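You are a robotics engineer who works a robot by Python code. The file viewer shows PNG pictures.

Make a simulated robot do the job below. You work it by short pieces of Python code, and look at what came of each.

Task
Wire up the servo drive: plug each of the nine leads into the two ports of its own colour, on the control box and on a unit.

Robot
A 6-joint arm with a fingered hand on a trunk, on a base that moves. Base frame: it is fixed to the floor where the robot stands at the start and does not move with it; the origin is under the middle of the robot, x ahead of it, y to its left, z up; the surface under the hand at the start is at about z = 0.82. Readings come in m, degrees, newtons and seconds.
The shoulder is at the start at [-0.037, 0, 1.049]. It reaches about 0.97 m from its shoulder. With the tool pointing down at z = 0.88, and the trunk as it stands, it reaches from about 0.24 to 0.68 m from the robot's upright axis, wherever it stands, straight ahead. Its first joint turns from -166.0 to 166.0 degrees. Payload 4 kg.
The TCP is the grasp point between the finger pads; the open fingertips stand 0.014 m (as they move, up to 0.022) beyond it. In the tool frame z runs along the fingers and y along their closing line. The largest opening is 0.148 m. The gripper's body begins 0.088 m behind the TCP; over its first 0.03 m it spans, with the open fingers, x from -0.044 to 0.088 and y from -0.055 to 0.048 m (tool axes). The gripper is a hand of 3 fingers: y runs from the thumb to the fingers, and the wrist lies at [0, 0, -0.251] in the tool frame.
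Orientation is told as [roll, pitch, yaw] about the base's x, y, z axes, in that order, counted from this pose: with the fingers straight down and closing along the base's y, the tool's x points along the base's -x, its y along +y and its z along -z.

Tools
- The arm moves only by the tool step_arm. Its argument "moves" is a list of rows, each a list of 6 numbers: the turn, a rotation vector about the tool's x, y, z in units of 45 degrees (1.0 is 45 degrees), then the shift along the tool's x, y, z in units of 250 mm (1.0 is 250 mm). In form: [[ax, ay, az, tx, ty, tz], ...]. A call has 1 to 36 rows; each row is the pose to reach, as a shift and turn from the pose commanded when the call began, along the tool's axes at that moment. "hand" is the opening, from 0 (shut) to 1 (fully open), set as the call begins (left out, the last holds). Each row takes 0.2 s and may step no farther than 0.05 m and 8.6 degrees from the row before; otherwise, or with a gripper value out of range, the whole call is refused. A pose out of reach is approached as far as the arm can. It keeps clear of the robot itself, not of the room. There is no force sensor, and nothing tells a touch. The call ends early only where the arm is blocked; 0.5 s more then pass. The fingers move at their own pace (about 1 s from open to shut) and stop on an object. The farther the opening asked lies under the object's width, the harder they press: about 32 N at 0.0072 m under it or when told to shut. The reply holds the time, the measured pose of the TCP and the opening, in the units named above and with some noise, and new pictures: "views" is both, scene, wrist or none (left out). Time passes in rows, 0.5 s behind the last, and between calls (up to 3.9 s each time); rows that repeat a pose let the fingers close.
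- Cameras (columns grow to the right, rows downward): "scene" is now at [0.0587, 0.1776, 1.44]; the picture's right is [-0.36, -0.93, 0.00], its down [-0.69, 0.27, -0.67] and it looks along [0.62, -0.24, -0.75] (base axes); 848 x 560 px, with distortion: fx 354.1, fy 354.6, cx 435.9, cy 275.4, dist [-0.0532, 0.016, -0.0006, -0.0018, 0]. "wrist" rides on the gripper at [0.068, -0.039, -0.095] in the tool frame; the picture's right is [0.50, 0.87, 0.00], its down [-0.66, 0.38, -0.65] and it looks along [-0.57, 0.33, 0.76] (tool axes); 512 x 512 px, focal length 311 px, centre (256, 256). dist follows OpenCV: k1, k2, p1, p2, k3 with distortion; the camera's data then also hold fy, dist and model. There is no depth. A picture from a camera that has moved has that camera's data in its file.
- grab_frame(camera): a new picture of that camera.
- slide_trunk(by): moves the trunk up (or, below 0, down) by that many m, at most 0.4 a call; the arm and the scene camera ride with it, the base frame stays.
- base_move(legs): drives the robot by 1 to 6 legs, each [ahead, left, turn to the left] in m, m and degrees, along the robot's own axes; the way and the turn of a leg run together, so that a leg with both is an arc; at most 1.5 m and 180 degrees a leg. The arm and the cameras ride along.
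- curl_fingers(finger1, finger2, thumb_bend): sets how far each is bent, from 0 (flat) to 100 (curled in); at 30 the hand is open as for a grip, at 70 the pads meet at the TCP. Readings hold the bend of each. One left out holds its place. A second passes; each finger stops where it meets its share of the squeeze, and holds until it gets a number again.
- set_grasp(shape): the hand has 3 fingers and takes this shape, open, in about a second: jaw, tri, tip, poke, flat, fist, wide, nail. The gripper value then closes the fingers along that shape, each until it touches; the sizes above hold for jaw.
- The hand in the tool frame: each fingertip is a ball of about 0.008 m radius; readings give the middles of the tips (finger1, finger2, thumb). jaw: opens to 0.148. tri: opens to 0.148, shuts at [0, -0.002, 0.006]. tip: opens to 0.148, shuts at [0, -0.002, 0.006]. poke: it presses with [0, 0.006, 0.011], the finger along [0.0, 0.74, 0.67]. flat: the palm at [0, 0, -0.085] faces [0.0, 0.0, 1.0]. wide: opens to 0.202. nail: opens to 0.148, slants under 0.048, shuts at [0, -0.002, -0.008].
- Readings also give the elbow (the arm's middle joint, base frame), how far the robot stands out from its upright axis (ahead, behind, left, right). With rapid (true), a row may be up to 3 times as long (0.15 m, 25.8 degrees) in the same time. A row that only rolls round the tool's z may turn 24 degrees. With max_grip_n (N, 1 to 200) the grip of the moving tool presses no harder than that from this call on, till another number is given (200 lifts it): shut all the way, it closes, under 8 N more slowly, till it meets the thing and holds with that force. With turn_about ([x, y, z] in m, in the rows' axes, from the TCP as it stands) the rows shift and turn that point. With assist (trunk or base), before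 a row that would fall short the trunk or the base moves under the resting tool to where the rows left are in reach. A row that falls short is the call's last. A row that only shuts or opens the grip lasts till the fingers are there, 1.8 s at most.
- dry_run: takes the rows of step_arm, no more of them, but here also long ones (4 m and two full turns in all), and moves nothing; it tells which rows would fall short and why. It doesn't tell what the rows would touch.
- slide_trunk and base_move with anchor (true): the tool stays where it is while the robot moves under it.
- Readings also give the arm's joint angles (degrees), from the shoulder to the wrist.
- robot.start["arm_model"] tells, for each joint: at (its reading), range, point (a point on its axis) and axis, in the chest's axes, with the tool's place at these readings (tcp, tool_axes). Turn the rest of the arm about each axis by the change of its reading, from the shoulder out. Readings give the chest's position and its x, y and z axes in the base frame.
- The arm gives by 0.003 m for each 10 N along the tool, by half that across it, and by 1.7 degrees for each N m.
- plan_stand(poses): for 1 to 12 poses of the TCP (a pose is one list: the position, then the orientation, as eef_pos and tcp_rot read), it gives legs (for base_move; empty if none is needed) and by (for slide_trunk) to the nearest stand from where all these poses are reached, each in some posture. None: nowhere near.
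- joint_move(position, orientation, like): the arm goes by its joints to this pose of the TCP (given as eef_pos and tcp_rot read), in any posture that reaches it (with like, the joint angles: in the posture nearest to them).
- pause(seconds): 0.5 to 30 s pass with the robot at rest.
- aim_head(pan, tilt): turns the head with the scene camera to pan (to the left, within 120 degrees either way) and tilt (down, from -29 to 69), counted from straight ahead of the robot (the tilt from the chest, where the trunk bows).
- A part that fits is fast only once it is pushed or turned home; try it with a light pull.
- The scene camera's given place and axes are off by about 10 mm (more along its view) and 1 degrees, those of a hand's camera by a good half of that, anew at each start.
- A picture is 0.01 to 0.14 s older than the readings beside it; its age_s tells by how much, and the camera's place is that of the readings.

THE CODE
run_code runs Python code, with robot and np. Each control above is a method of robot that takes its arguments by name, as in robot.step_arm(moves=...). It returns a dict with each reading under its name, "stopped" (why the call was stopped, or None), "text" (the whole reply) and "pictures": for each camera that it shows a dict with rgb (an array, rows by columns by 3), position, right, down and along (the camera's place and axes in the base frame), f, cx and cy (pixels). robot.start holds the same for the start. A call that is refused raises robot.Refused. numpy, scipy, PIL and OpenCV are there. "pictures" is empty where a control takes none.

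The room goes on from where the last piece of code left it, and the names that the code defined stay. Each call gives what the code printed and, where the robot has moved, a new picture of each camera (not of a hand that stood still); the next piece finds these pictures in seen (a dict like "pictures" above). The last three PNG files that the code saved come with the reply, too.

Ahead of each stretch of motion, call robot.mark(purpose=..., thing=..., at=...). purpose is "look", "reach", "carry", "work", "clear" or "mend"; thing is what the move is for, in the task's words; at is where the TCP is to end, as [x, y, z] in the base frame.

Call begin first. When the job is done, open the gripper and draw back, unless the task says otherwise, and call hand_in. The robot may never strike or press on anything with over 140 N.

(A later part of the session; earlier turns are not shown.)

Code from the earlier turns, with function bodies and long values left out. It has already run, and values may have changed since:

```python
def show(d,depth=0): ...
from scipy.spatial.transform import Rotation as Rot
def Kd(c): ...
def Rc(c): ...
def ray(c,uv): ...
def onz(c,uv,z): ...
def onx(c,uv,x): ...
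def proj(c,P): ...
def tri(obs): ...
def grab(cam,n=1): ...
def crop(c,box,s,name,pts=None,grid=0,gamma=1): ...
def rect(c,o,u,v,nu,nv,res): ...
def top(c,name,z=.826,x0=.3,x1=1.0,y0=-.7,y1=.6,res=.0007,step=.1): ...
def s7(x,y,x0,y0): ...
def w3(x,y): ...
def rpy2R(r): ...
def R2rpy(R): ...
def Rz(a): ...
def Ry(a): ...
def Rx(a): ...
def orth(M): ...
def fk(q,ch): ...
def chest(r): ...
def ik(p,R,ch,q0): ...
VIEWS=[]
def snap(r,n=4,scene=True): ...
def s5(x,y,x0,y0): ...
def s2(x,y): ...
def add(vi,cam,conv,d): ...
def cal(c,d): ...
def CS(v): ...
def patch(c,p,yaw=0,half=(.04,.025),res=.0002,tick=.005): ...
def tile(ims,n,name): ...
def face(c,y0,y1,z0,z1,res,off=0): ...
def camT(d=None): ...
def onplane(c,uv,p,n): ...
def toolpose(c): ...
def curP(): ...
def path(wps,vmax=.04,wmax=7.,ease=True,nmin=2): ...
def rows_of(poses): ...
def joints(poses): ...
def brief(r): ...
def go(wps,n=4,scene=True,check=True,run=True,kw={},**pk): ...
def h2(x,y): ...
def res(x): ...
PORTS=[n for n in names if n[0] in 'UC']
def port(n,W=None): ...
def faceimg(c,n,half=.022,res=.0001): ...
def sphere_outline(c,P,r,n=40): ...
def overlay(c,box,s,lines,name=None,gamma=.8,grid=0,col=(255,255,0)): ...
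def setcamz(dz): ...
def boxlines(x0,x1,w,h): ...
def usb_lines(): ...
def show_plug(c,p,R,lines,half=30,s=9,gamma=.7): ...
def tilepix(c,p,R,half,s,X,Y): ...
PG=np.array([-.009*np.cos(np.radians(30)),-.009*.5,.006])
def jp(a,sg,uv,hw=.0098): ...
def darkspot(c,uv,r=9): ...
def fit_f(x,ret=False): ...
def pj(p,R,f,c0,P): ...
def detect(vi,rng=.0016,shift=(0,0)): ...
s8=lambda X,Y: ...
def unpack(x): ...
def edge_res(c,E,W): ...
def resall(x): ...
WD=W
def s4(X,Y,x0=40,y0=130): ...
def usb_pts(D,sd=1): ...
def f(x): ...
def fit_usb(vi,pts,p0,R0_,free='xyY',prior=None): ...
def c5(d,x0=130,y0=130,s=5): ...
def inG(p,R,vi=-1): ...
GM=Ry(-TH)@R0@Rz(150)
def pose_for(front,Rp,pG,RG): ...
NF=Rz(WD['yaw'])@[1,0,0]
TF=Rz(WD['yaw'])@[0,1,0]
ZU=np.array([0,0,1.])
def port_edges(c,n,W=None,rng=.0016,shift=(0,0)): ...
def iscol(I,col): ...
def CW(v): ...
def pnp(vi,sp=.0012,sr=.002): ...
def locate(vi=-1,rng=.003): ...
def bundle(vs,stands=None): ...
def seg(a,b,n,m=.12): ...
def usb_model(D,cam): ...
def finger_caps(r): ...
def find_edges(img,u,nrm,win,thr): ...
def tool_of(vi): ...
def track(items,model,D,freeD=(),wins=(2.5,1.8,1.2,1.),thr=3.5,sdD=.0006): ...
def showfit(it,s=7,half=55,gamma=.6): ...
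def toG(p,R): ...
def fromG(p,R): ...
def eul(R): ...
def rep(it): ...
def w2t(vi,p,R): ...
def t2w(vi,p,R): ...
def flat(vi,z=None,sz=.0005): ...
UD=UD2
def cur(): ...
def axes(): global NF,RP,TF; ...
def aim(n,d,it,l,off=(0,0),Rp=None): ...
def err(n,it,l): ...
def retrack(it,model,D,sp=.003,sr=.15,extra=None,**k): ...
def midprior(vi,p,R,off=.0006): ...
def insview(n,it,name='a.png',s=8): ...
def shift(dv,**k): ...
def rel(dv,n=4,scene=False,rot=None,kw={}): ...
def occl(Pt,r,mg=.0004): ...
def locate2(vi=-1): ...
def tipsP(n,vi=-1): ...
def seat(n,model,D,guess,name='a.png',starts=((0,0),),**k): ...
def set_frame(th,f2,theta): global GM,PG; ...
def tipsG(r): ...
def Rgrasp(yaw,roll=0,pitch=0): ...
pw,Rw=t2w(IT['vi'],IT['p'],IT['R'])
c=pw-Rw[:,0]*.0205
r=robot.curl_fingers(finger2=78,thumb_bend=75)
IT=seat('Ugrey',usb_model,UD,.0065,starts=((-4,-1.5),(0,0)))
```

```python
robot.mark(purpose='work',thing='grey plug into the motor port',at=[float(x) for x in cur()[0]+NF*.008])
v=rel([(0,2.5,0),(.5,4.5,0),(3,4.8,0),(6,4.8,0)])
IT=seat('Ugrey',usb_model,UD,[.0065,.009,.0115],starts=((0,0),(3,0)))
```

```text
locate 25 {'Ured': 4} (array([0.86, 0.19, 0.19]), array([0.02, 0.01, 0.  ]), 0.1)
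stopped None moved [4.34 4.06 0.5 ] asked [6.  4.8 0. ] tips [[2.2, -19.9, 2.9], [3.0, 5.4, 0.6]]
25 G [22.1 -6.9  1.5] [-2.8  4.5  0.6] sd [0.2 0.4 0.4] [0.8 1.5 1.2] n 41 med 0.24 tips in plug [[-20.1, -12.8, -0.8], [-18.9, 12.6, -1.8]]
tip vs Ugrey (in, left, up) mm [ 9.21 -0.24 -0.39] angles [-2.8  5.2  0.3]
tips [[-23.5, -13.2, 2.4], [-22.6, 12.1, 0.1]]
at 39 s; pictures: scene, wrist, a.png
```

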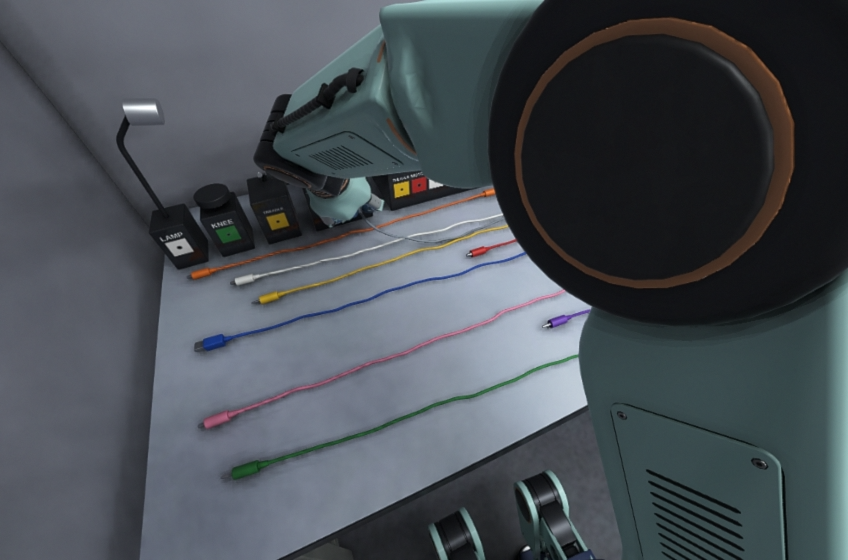

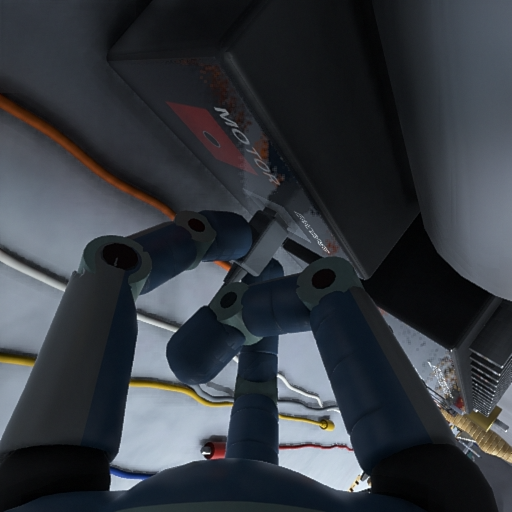

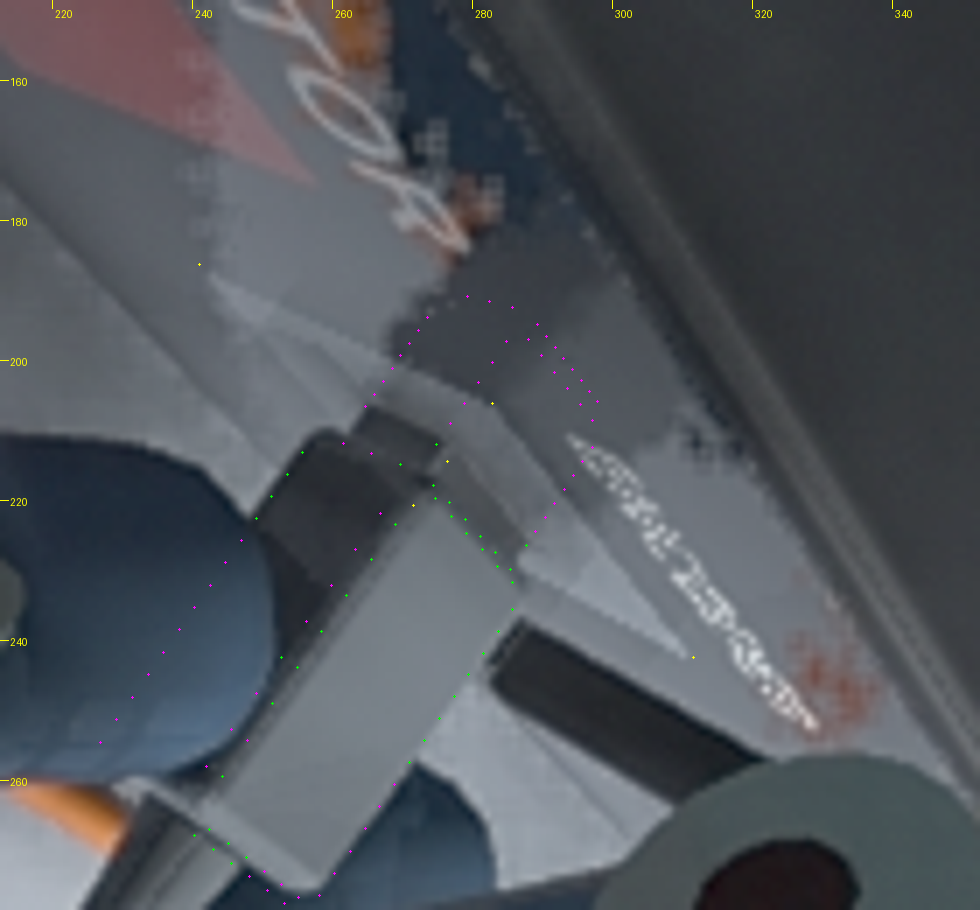

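```python
v=rel([(2,0,-.6),(4.2,0,-1),(6,0,-1)])
IT=seat('Ugrey',usb_model,UD,[.0105,.0128],starts=((0,0),(0,3)))
crop(VIEWS[-1]['w'],(190,150,370,330),5,'b.png',gamma=.5,grid=20)
```

```text
locate 26 {'Ured': 4} (array([ 0.05,  0.7 , -0.29]), array([ 0.01, -0.01,  0.  ]), 0.05)
stopped None moved [ 3.16 -0.15 -0.19] asked [ 6  0 -1] tips [[0.8, -19.5, 1.6], [3.0, 5.4, 0.6]]
26 G [21.3 -6.4  1.3] [-2.8  5.5  1. ] sd [0.2 0.4 0.4] [0.9 1.4 1.2] n 32 med 0.21 tips in plug [[-20.7, -12.7, -2.4], [-18.0, 12.2, -1.9]]
tip vs Ugrey (in, left, up) mm [11.53  0.18 -0.94] angles [-2.8  6.2  0.6]
tips [[-21.8, -12.9, 0.9], [-19.4, 12.0, -0.1]]
at 40 s; pictures: scene, wrist, a.png, b.png
```

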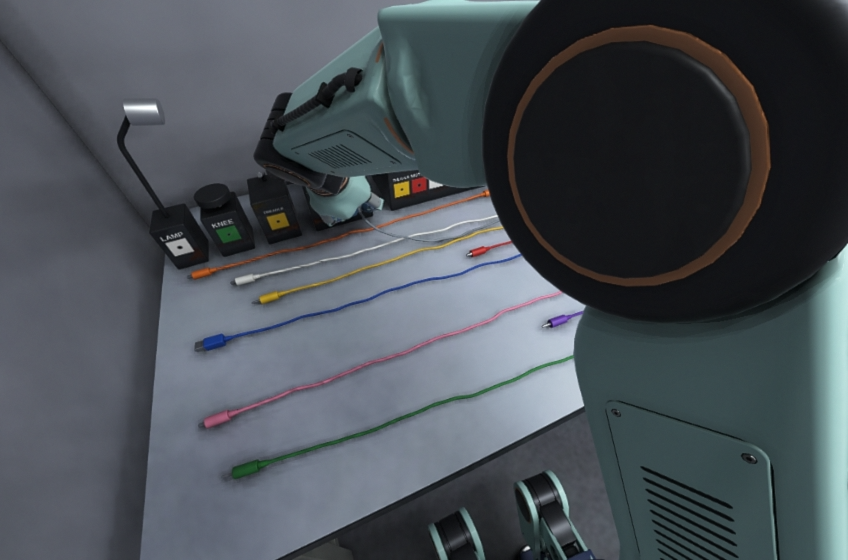

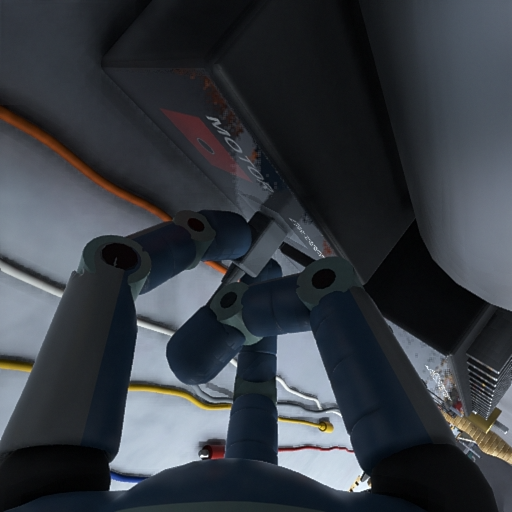

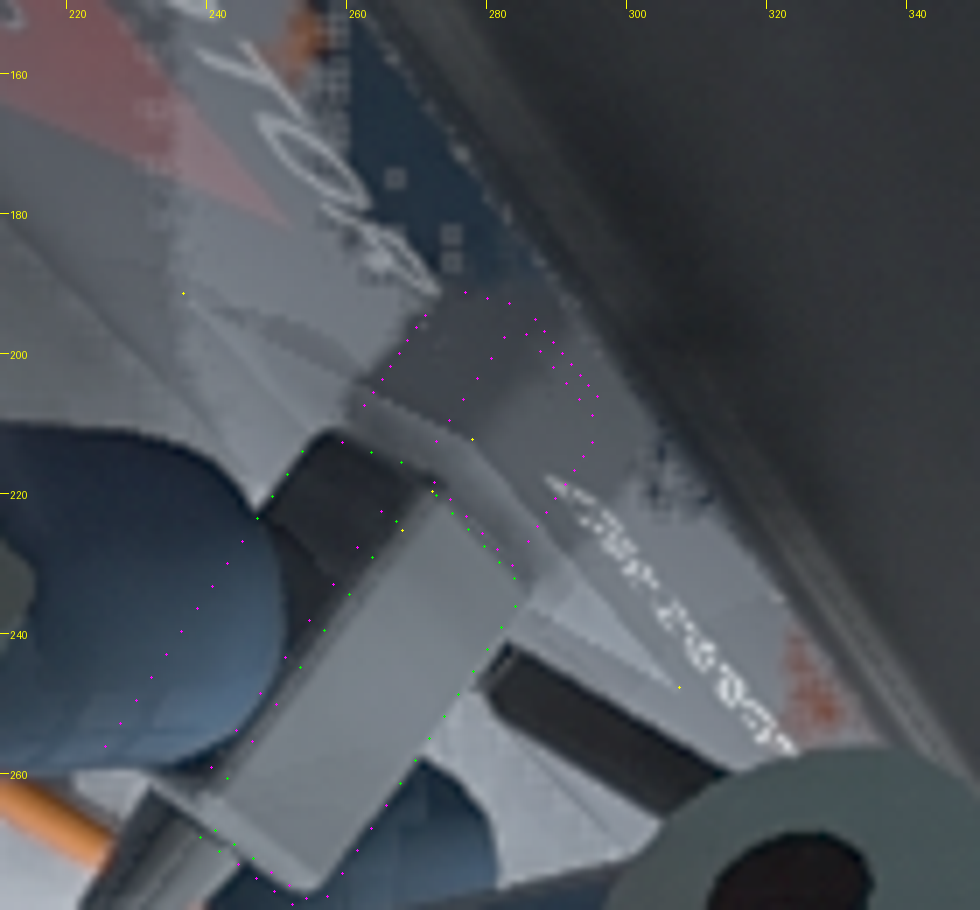

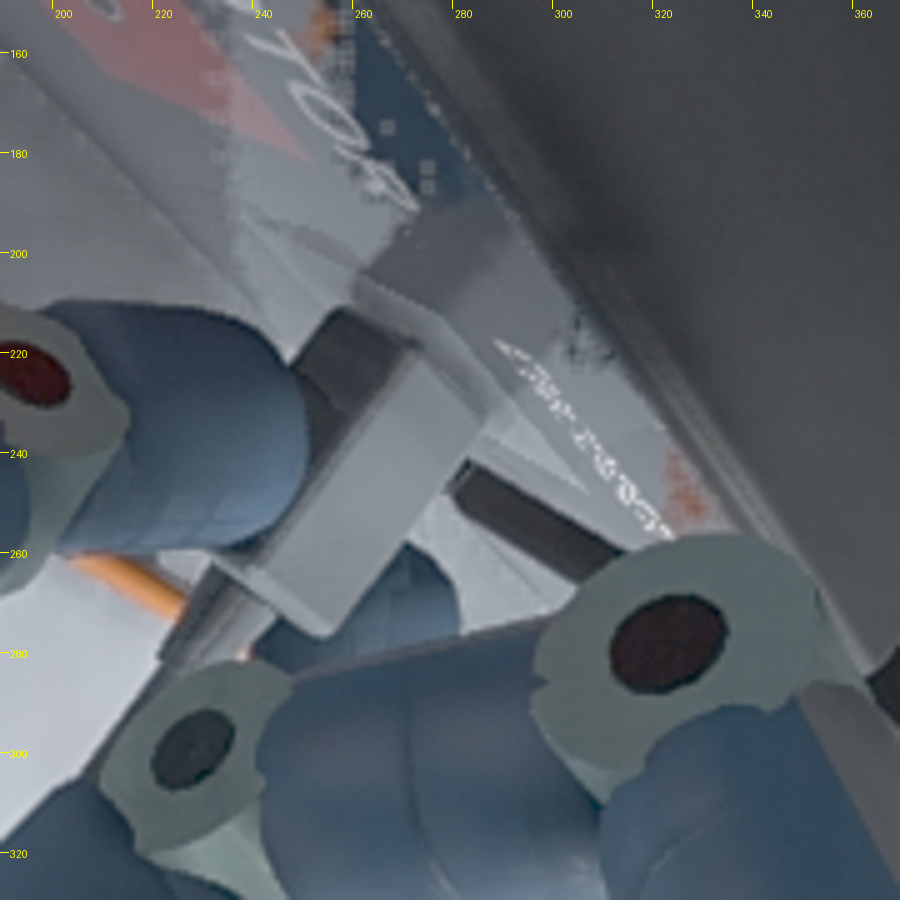

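```python
v=rel([(-2.5,0,0),(-5.5,0,0),(-7.3,0,0)])
IT=seat('Ugrey',usb_model,UD,[.0105,.0128],starts=((0,0),(0,3)))
```

```text
locate 27 {'Ured': 4} (array([-0.17,  1.06, -0.55]), array([ 0.02, -0.01,  0.  ]), 0.07)
stopped None moved [-0.69 -0.45 -1.43] asked [-7.3  0.   0. ] tips [[1.3, -18.7, 3.1], [3.0, 5.4, 0.6]]
27 G [22.3 -5.9  2.3] [-2.1  4.7 -0.7] sd [0.2 0.4 0.4] [0.9 1.4 1.2] n 35 med 0.28 tips in plug [[-20.9, -13.0, -1.3], [-19.3, 11.2, -2.8]]
tip vs Ugrey (in, left, up) mm [11.89 -0.11 -1.14] angles [-2.   5.1 -0.9]
tips [[-22.0, -12.6, 1.0], [-20.1, 11.5, -1.5]]
at 41 s; pictures: scene, wrist, a.png
```

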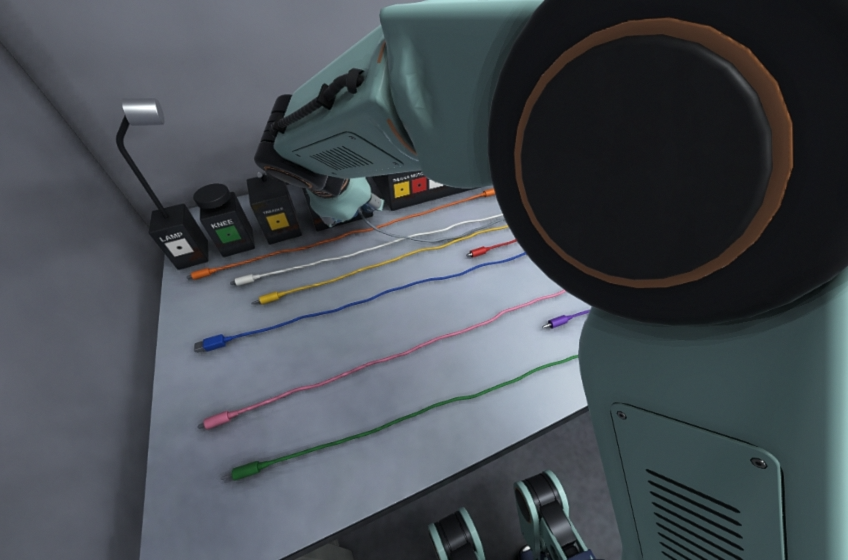

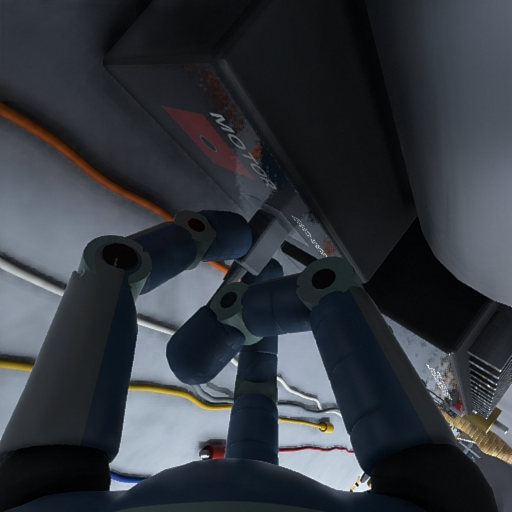

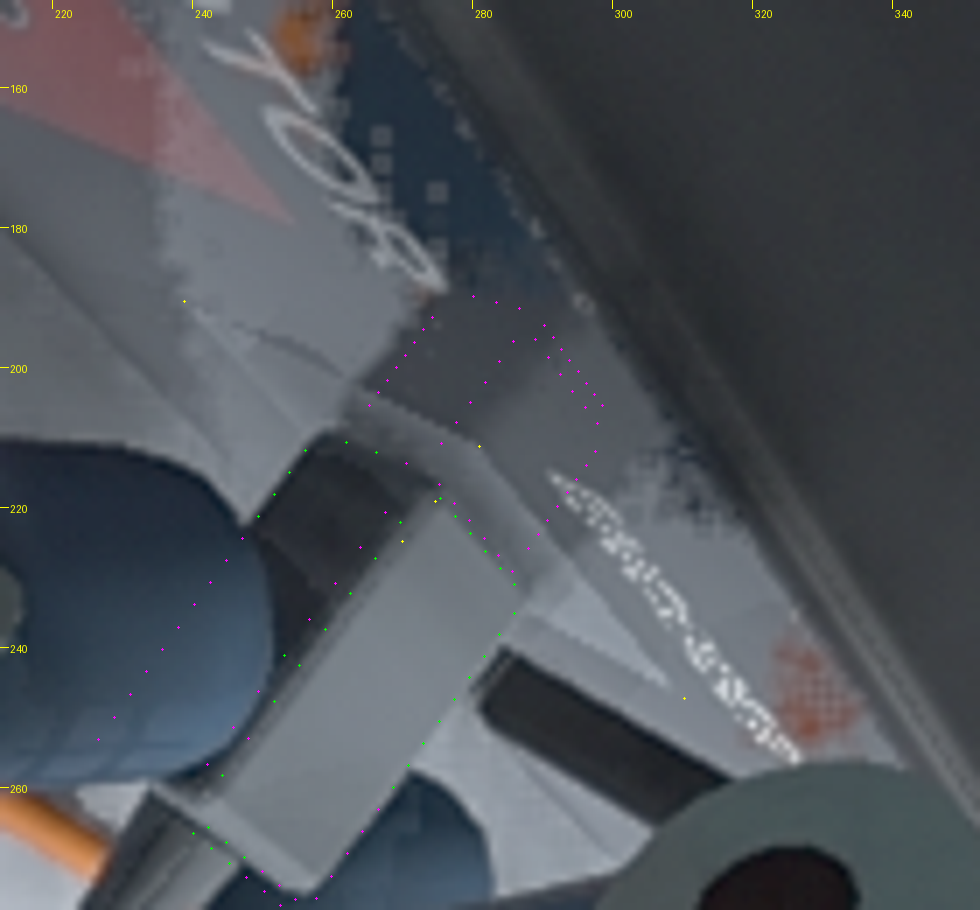

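```python
def give(vi=-1):
    vi%=len(VIEWS);r=VIEWS[vi]['r'];return (RP.T@(np.array(r['eef_pos'])-tool_of(vi)[0])*1000).round(1)
for vi in range(12,len(VIEWS)):
    r=VIEWS[vi]['r'];print(vi,give(vi),(RP.T@(np.array(r['eef_pos'])-port('Ugrey'))*1000).round(1),r['tcp_rot'],R2rpy(tool_of(vi)[1]).round(1))
```

```text
12 [-0.6 -1.   0.1] [-52.5  -3.   11.4] [16.5, 32.7, -151.9] [  16.4   32.9 -151.9]
13 [-1.1 -0.9 -0.4] [-33.  -10.4  10.3] [0.4, 34.6, -163.4] [   0.1   34.6 -163.3]
14 [-0.6 -0.5 -0.2] [-26.7  -8.   10. ] [0.3, 34.6, -163.4] [   0.1   34.7 -163.3]
15 [ 0.6  0.2 -0.6] [-14.9  -9.1   9.9] [0.3, 34.6, -163.2] [   0.3   34.7 -163.2]
16 [ 0.1  0.9 -0.4] [-14.2  -7.3  10.7] [0.4, 34.7, -163.3] [   0.2   34.7 -163.4]
17 [-0.1 -0.8 -1.3] [-14.   -8.6  10.2] [0.4, 34.6, -163.3] [   0.4   34.7 -163.3]
18 [-0.2 -1.1 -0.5] [-13.8  -6.6   9.5] [0.2, 34.5, -163.2] [   0.2   34.7 -163.3]
19 [ 0.6 -0.5 -0.1] [-39.3  -2.2   4.1] [0.3, 34.6, -163.3] [   0.3   34.8 -163.3]
20 [ 0.5 -0.5 -0.1] [-39.1  -2.2   4.2] [0.3, 34.5, -163.3] [   0.3   34.7 -163.3]
21 [-0.9 -1.1  0.9] [-35.1  -3.5   5.5] [0.2, 34.8, -163.3] [   0.2   34.7 -163.3]
22 [-0.7 -1.  -0.4] [-32.6  -2.6   1.7] [0.3, 34.6, -163.3] [   0.2   34.8 -163.3]
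23 [-0.7  0.6 -0.9] [-23.6  -0.5   4.7] [29.6, 24.8, -147.7] [  29.6   24.8 -147.7]
24 [ 0.1  0.2 -0.1] [-25.1   2.1   4.8] [29.5, 24.9, -147.4] [  29.5   25.  -147.4]
25 [-0.  -0.8 -0.4] [-20.8   5.2   4.9] [29.7, 24.7, -147.7] [  29.6   24.7 -147.7]
26 [-0.6 -0.  -0.2] [-18.3   5.8   4.9] [29.5, 24.7, -147.8] [  29.6   24.7 -147.7]
27 [-0.1 -1.2  0.6] [-18.5   4.2   4.3] [29.7, 24.9, -147.6] [  29.6   24.9 -147.5]
at 41 s; pictures: none, as the robot has not moved
```

```python
v=rel([(-1,0,0),(-2,0,0)])
IT=seat('Ugrey',usb_model,UD,[.0105,.0128],starts=((0,0),(0,3)))
```

```text
locate 28 {'Ured': 4} (array([ 0.74, -0.63,  0.58]), array([0.  , 0.01, 0.  ]), 0.04)
stopped None moved [-1.    0.69  0.54] asked [-2  0  0] tips [[2.0, -18.8, 3.3], [3.0, 5.4, 0.6]]
28 G [23.4 -6.7  1.9] [-1.2  2.6  1.1] sd [0.2 0.3 0.4] [1.1 1.6 1.3] n 35 med 0.22 tips in plug [[-21.6, -11.7, 0.2], [-20.0, 12.5, -2.0]]
tip vs Ugrey (in, left, up) mm [11.93  0.19 -0.37] angles [-1.   2.8  0.9]
tips [[-22.2, -12.0, 1.7], [-21.1, 12.2, -0.9]]
at 42 s; pictures: scene, wrist, a.png
```

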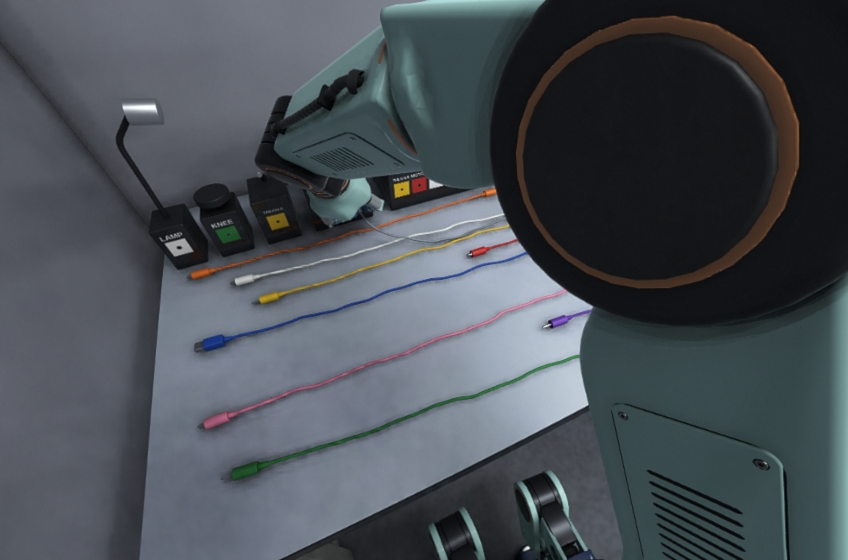

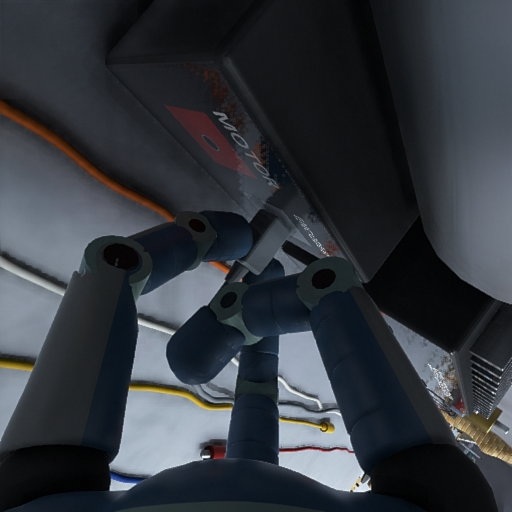

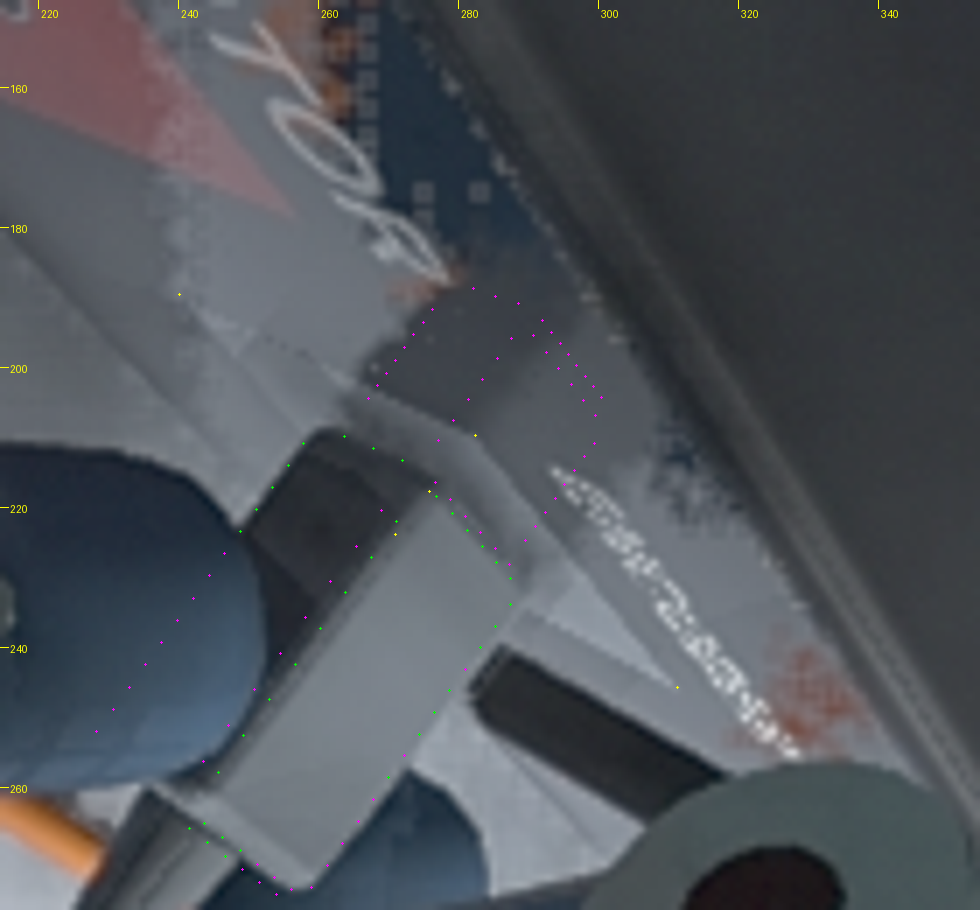

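```python
top(CS(VIEWS[19]),'a.png',z=.827,x0=.6,x1=.9,y0=-.5,y1=.25,res=.0004,step=.05)
crop(VIEWS[12]['s'],(500,150,660,240),10,'b.png',grid=20)
crop(VIEWS[20]['s'],(500,150,660,240),10,'c.png',grid=20)
print({n:port(n).round(4).tolist() for n in PORTS})
```

```text
Traceback (most recent call last):
  File "code49", line 2, in <module>
    top(CS(VIEWS[19]),'a.png',z=.827,x0=.6,x1=.9,y0=-.5,y1=.25,res=.0004,step=.05)
        ~~^^^^^^^^^^^
  File "code9", line 3, in CS
    def CS(v): return cal(v['s'],CAL['s'])
                      ~~~^^^^^^^^^^^^^^^^^
  File "code8", line 17, in cal
    c=dict(c);R=Rc(c);c['position']=np.array(c['position'])+R@d[:3]
TypeError: 'NoneType' object is not iterable
at 42 s; pictures: none, as the robot has not moved
```

```python
top(CS(VIEWS[20]),'a.png',z=.827,x0=.6,x1=.9,y0=-.5,y1=.25,res=.0004,step=.05) if VIEWS[20]['s'] else top(CS(VIEWS[12]),'a.png',z=.827,x0=.6,x1=.9,y0=-.5,y1=.25,res=.0004,step=.05)
crop(VIEWS[12]['s'],(500,150,660,240),10,'b.png',grid=20)
print({n:port(n).round(4).tolist() for n in PORTS})
print([i for i,v in enumerate(VIEWS) if v['s']])
```

```text
{'Cblue': [0.8251, -0.0377, 0.8661], 'Cgreen': [0.8267, -0.0727, 0.8661], 'Cgrey': [0.8234, -0.0026, 0.8661], 'Corange': [0.8316, -0.1779, 0.8661], 'Cpink': [0.8283, -0.1077, 0.8661], 'Cpurple': [0.83, -0.1429, 0.8661], 'Cred': [0.8201, 0.0674, 0.8661], 'Cwhite': [0.8218, 0.0324, 0.8661], 'Cyellow': [0.8185, 0.1025, 0.8661], 'Ublue': [0.8363, -0.2778, 0.8661], 'Ugreen': [0.8042, 0.4071, 0.8661], 'Ugrey': [0.8142, 0.1932, 0.8661], 'Uorange': [0.8448, -0.4579, 0.8661], 'Upink': [0.8488, -0.5437, 0.8661], 'Upurple': [0.8408, -0.3729, 0.8661], 'Ured': [0.812, 0.2411, 0.8661], 'Uwhite': [0.8007, 0.4816, 0.8661], 'Uyellow': [0.808, 0.3273, 0.8661]}
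[0, 1, 2, 3, 4, 5, 6, 8, 9, 12]
at 42 s; pictures: a.png, b.png
```

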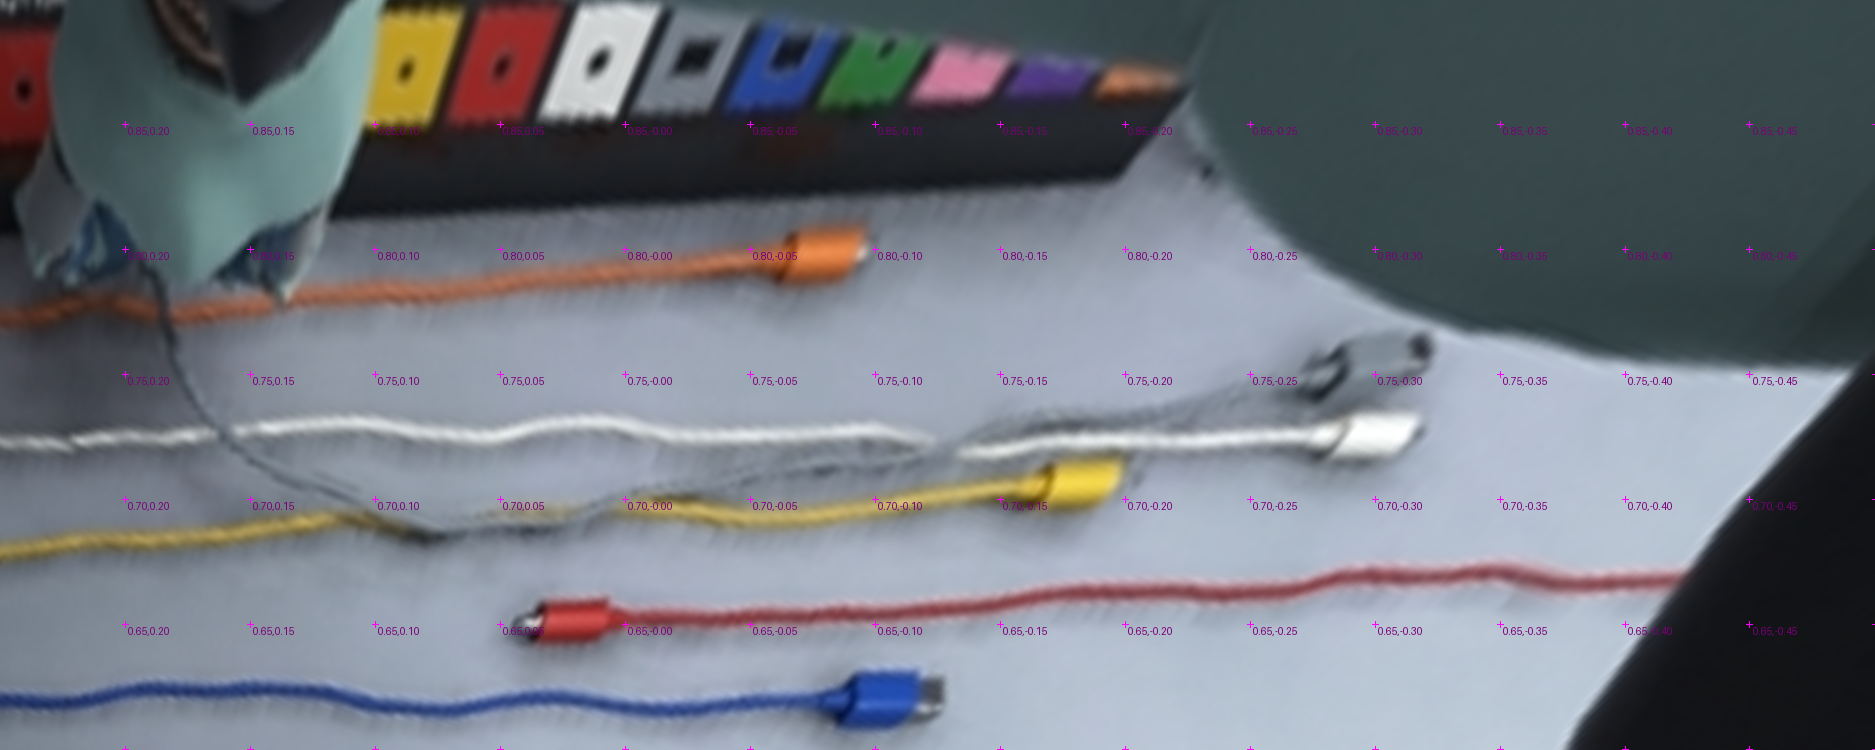

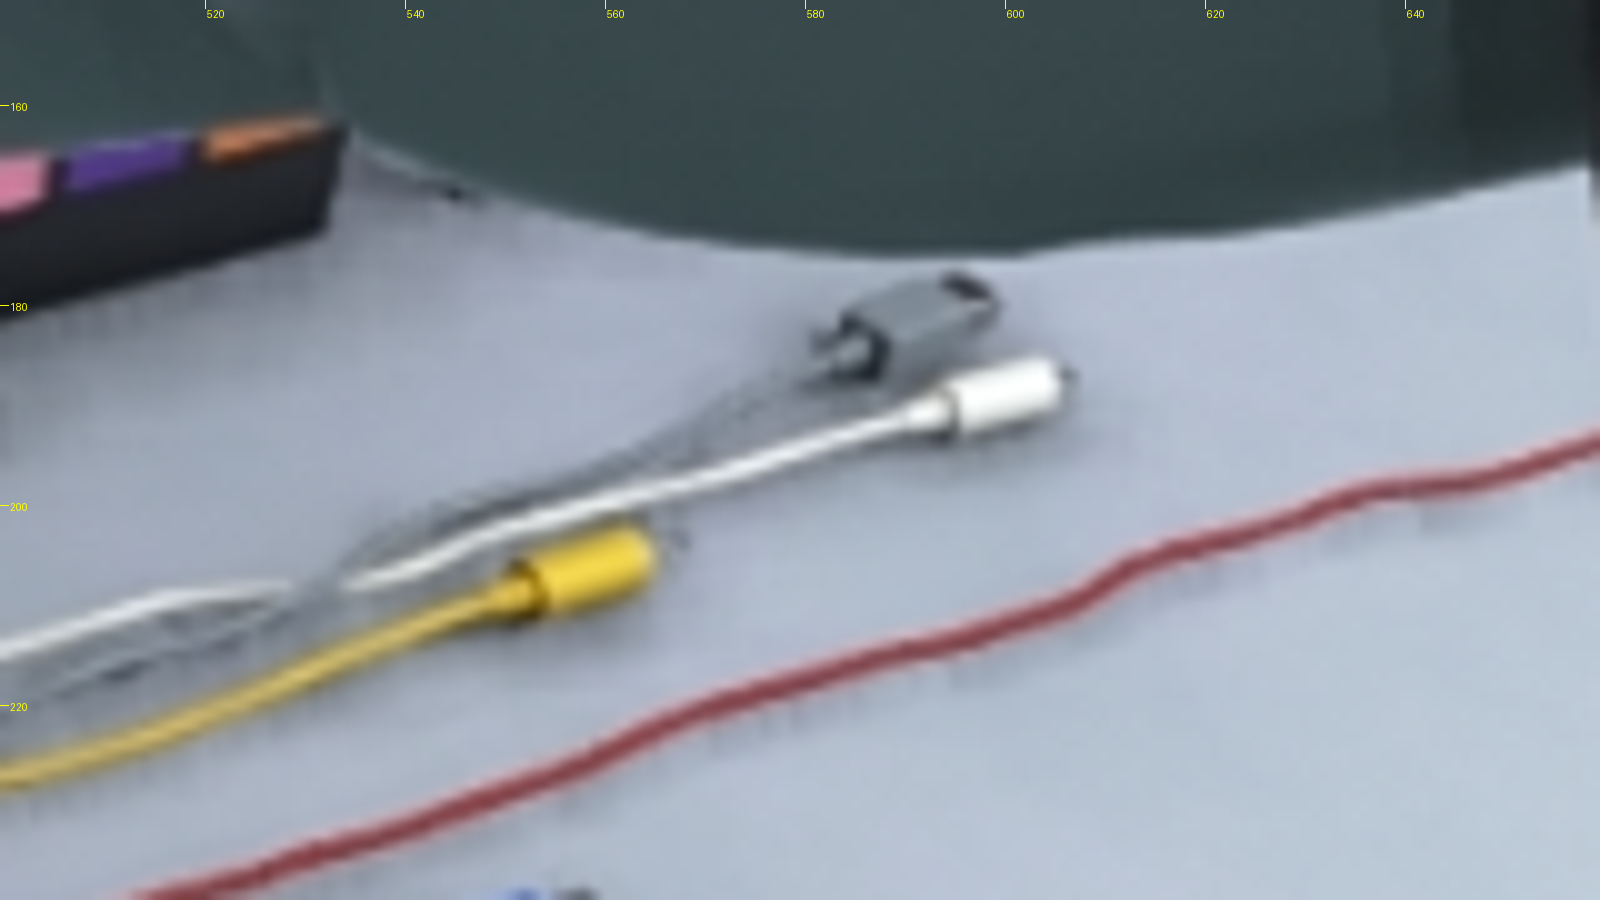

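```python
CMD=None;OFFS=[]
def step(poses,ref=None,**kw):
    """poses: (pinch point,R) list; ref: the tool pose that the present command stands for"""
    global CMD
    p0,Rc0=cur() if ref is None else ref;rows=[]
    for P,R in poses:
        rows.append([float(x) for x in np.r_[Rot.from_matrix(Rc0.T@R).as_rotvec(degrees=True)/45,Rc0.T@(P-R@PG-p0)/.25]])
    r=robot.step_arm(moves=rows,**kw)
    if CMD is None: CMD=(p0,Rc0)
    CMD=(CMD[0]+CMD[1]@(np.array(rows[-1][3:])*.25),CMD[1]@Rot.from_rotvec(np.array(rows[-1][:3])*45,degrees=True).as_matrix())
    if r['stopped']: print('STOPPED',r['stopped'],r['text'][:300])
    return r
def lag():
    p,R=cur();d=(p+R@PG)-(CMD[0]+CMD[1]@PG);return (RP.T@d*1000).round(1)
def rebase():
    global CMD
    CMD=cur()
def go(wps,n=4,scene=True,run=True,kw={},usecmd=None,**pk):
    poses=path(wps,**pk);Q,e=joints(poses)
    print(len(poses),'rows; q min',Q.min(0).round(0),'max',Q.max(0).round(0),'end',Q[-1].round(0),'err',round(e,4))
    if not run: return poses
    assert e<.001,'out of reach'
    if usecmd is None: usecmd=np.linalg.norm(wps[-1][0]-curP()[0])>.03
    r=step(poses,ref=CMD if(usecmd and CMD is not None) else None,**kw)
    v=snap(r,n,scene);locate()
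    P,R=curP();print('miss mm',(RP.T@(P-wps[-1][0])*1000).round(1),'deg',Rot.from_matrix(R@wps[-1][1].T).as_rotvec(degrees=True).round(1),'lag',lag(),'tips',tipsG(r)[1:].tolist())
    return v
def rel(dv,n=4,scene=False,rot=None,kw={}):
    P,R=curP();poses=[]
    for i,d in enumerate(dv):
        Ri=R if rot is None else Rot.from_rotvec(RP@np.radians(rot)*min(1,(i+1)/2)).as_matrix()@R
        poses.append((P+RP@np.array(d)/1000,Ri))
    r=step(poses,**kw);v=snap(r,n,scene);locate()
    print('moved',(RP.T@(curP()[0]-P)*1000).round(2),'asked',np.round(dv[-1],2),'lag',lag(),'tips',tipsG(r)[1:].tolist());return v
def curl(n=2,scene=False,**k):
    r=robot.curl_fingers(**k);v=snap(r,n,scene);locate();print('bend',r['bend'],'tips',tipsG(r)[1:].tolist(),'lag',lag() if CMD else None);return v
P,R=curP()
hov=(np.array([.7505,-.288,.875]),Rgrasp(-78))
wp=[(P-NF*.012+ZU*.012,R),(P-NF*.04+ZU*.05,R),(np.array([.71,-.05,.93]),Rgrasp(-40)),(np.array([.735,-.27,.905]),Rgrasp(-76)),hov]
go(wp,run=False);
robot.mark(purpose='clear',thing='grey plug in the motor port',at=[float(x) for x in wp[1][0]])
curl(finger2=61,thumb_bend=59.5);rebase()
```

```text
18 rows; q min [-24.   3.  43. -47.  41. 114.] max [ 21.  40.  97. -34.  79. 129.] end [ 21.  40.  43. -34.  79. 129.] err 0.0
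locate 29 {'Ured': 4} (array([-0.16,  0.21, -0.14]), array([ 0., -0., -0.]), 0.04)
bend [100.0, 61.0, 60.0] tips [[-6.1, -22.8, -2.7], [0.0, 16.8, -2.9]] lag None
at 43 s; pictures: scene, wrist
```

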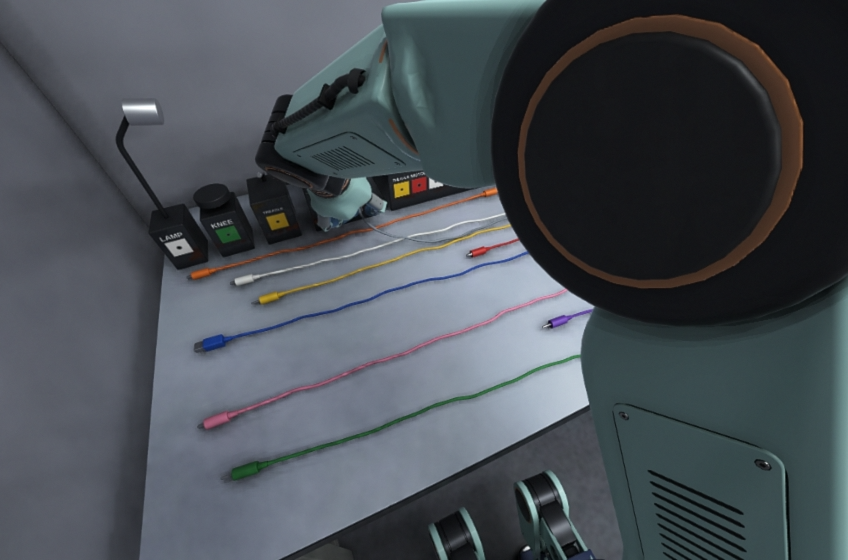

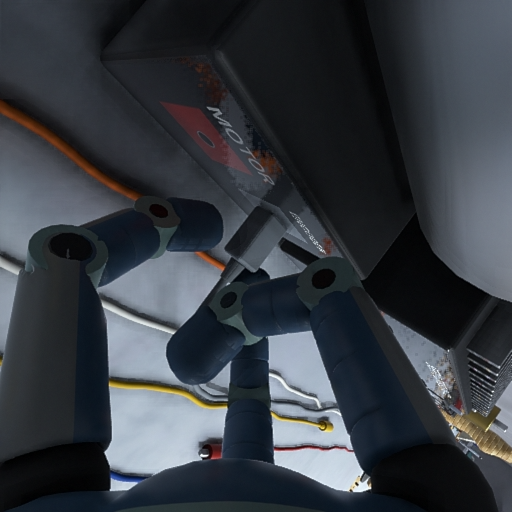

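```python
WD['zt']=.821
BOX=[(.455,.505,.083),(.383,.433,.083),(.298,.357,.087),(.164,.272,.083),(-.2,.128,.116),(-.317,-.237,.087),(-.40,-.345,.083),(-.485,-.43,.083),(-.573,-.515,.085)]
BOXES=[((0,a,0),(.12,b,h)) for a,b,h in BOX]+[((.004,.383,0),(.06,.433,.115)),((.005,.32,0),(.05,.335,.135)),((.005,-.18,0),(.15,.115,.137)),((.006,-.398,0),(.06,-.347,.112)),((.008,-.48,0),(.06,-.435,.17)),((.015,-.56,0),(.05,-.53,.115)),((.012,.40,.215),(.06,.46,.265)),((.03,.46,0),(.045,.485,.24))]
PLUGGED=['Ugrey']
def finger_pts(tip,az,kind='f'):
    e=Rz(az)@[1,0,0];Z=np.array([0,0,1.]);tip=np.array(tip);Rt=tip@e
    dl=np.radians(60 if kind=='t' else 52);dip=tip+.0223*(e*np.sin(dl)-Z*np.cos(dl));pip=e*(.0455+.42*(Rt-.008) if kind=='t' else .044+.45*(Rt-.008))+Z*-.041
    return [(tip,.008),((tip+dip)/2,.0095),(dip,.0098),((dip+pip)/2,.0095),(pip,.012),((pip+e*.039-Z*.092)/2,.011)]
TUCK=1
def hand_spheres(r):
    T=r['fingertips'];S=finger_pts(T[2],-90,'t');nm=['th']*6
    S+=finger_pts(T[1],150) if TUCK==1 else finger_pts(T[0],30);nm+=['f']*6
    e=Rz(30 if TUCK==1 else 150)@[1,0,0];S+=[(e*.031+[0,0,-.040],.012),(e*.003+[0,0,-.034],.01),(e*-.02+[0,0,-.046],.009),(e*.035+[0,0,-.066],.011)];nm+=['tuck']*4
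    S+=[(Rz(a)@[.036,0,-.102],.016) for a in(30,150,-90)]+[(np.array([0,0,z]),r_) for z,r_ in[(-.125,.044),(-.165,.042),(-.2,.045),(-.251,.062)]];nm+=['palm']*6+['wrist']
    S+=[(np.array([.071,-.041,-.104]),.021),(np.array([.06,-.035,-.135]),.014)];nm+=['cam']*2
    return np.array([s[0] for s in S]),np.array([s[1] for s in S]),nm
def clearance(poses,r=None,skip=()):
    C,rad,nm=hand_spheres(r or VIEWS[-1]['r']);O=np.array([WD['x0'],0,WD['zt']]);out={}
    for k,(P,R) in enumerate(poses):
        Wd=P+(C-PG)@R.T;Q=(Wd-O)@RP;D={}
        D['unit']=np.min([np.linalg.norm(np.maximum(0,np.maximum(np.array(a)-Q,Q-np.array(b))),axis=1) for a,b in BOXES],0)
        q=Q-[.055,0,.123];D['motor']=np.hypot(np.maximum(0,np.hypot(q[:,0],q[:,2])-.046),np.maximum(0,np.maximum(.165-Q[:,1],Q[:,1]-.272)))
        D['wall']=.553-Wd[:,1];D['table']=Q[:,2]
        for n in PLUGGED:
            if n in skip: continue
            q=Q-[0,WD['s'][n],WD['z']-WD['zt']];rr=np.hypot(q[:,1],q[:,2]);hw=.008 if n[1:] in('grey','blue') else .0065
            D[n]=np.minimum(np.hypot(np.maximum(0,rr-hw),np.maximum(0,-.027-q[:,0])),np.hypot(np.maximum(0,rr-.003),np.maximum(0,-.04-q[:,0])))
        for key,d in D.items():
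            d=d-rad;j=np.argmin(d)
            if key not in out or d[j]<out[key][0]: out[key]=(d[j],nm[j],k)
    print('clearance mm:',{k:(round(v[0]*1000,1),v[1],v[2]) for k,v in out.items() if v[0]<.015})
    return out
go0=go
def go(wps,**k):
    pk={a:b for a,b in k.items() if a in('vmax','wmax','ease','nmin')};clearance(path(wps,**pk),skip=k.pop('skip',()));return go0(wps,**k)
clearance([(np.array([.7505,-.288,.8314]),Rgrasp(-78))]);
P,R=curP()
wp=[(P-NF*.007+ZU*.014,R),(P-NF*.035+ZU*.05,R),(np.array([.70,-.05,.93]),Rgrasp(-40)),(np.array([.735,-.27,.905]),Rgrasp(-76)),hov]
robot.mark(purpose='reach',thing='grey lead, second plug',at=[float(x) for x in hov[0]])
v=go(wp)
crop(v['w'],(100,100,400,400),4,'a.png',grid=20,gamma=.7)
top(CW(v),'b.png',z=.826,x0=.66,x1=.85,y0=-.40,y1=-.14,res=.0002,step=.02)
```

```text
clearance mm: {'unit': (np.float64(1.6), 'cam', 0), 'table': (np.float64(-2.3), 'th', 0)}
clearance mm: {'Ugrey': (np.float64(4.4), 'f', 0)}
18 rows; q min [-24.   2.  43. -47.  41. 113.] max [ 21.  40.  98. -34.  79. 129.] end [ 21.  40.  43. -34.  79. 129.] err 0.0
locate 30 {} (array([0., 0., 0.]), array([0., 0., 0.]), None)
miss mm [ 0.  -1.9  1.3] deg [0.1 0.1 0.2] lag [ 0.  -1.9  1.3] tips [[-4.7, -22.4, -2.5], [0.0, 16.8, -2.9]]
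at 47 s; pictures: scene, wrist, a.png, b.png
```

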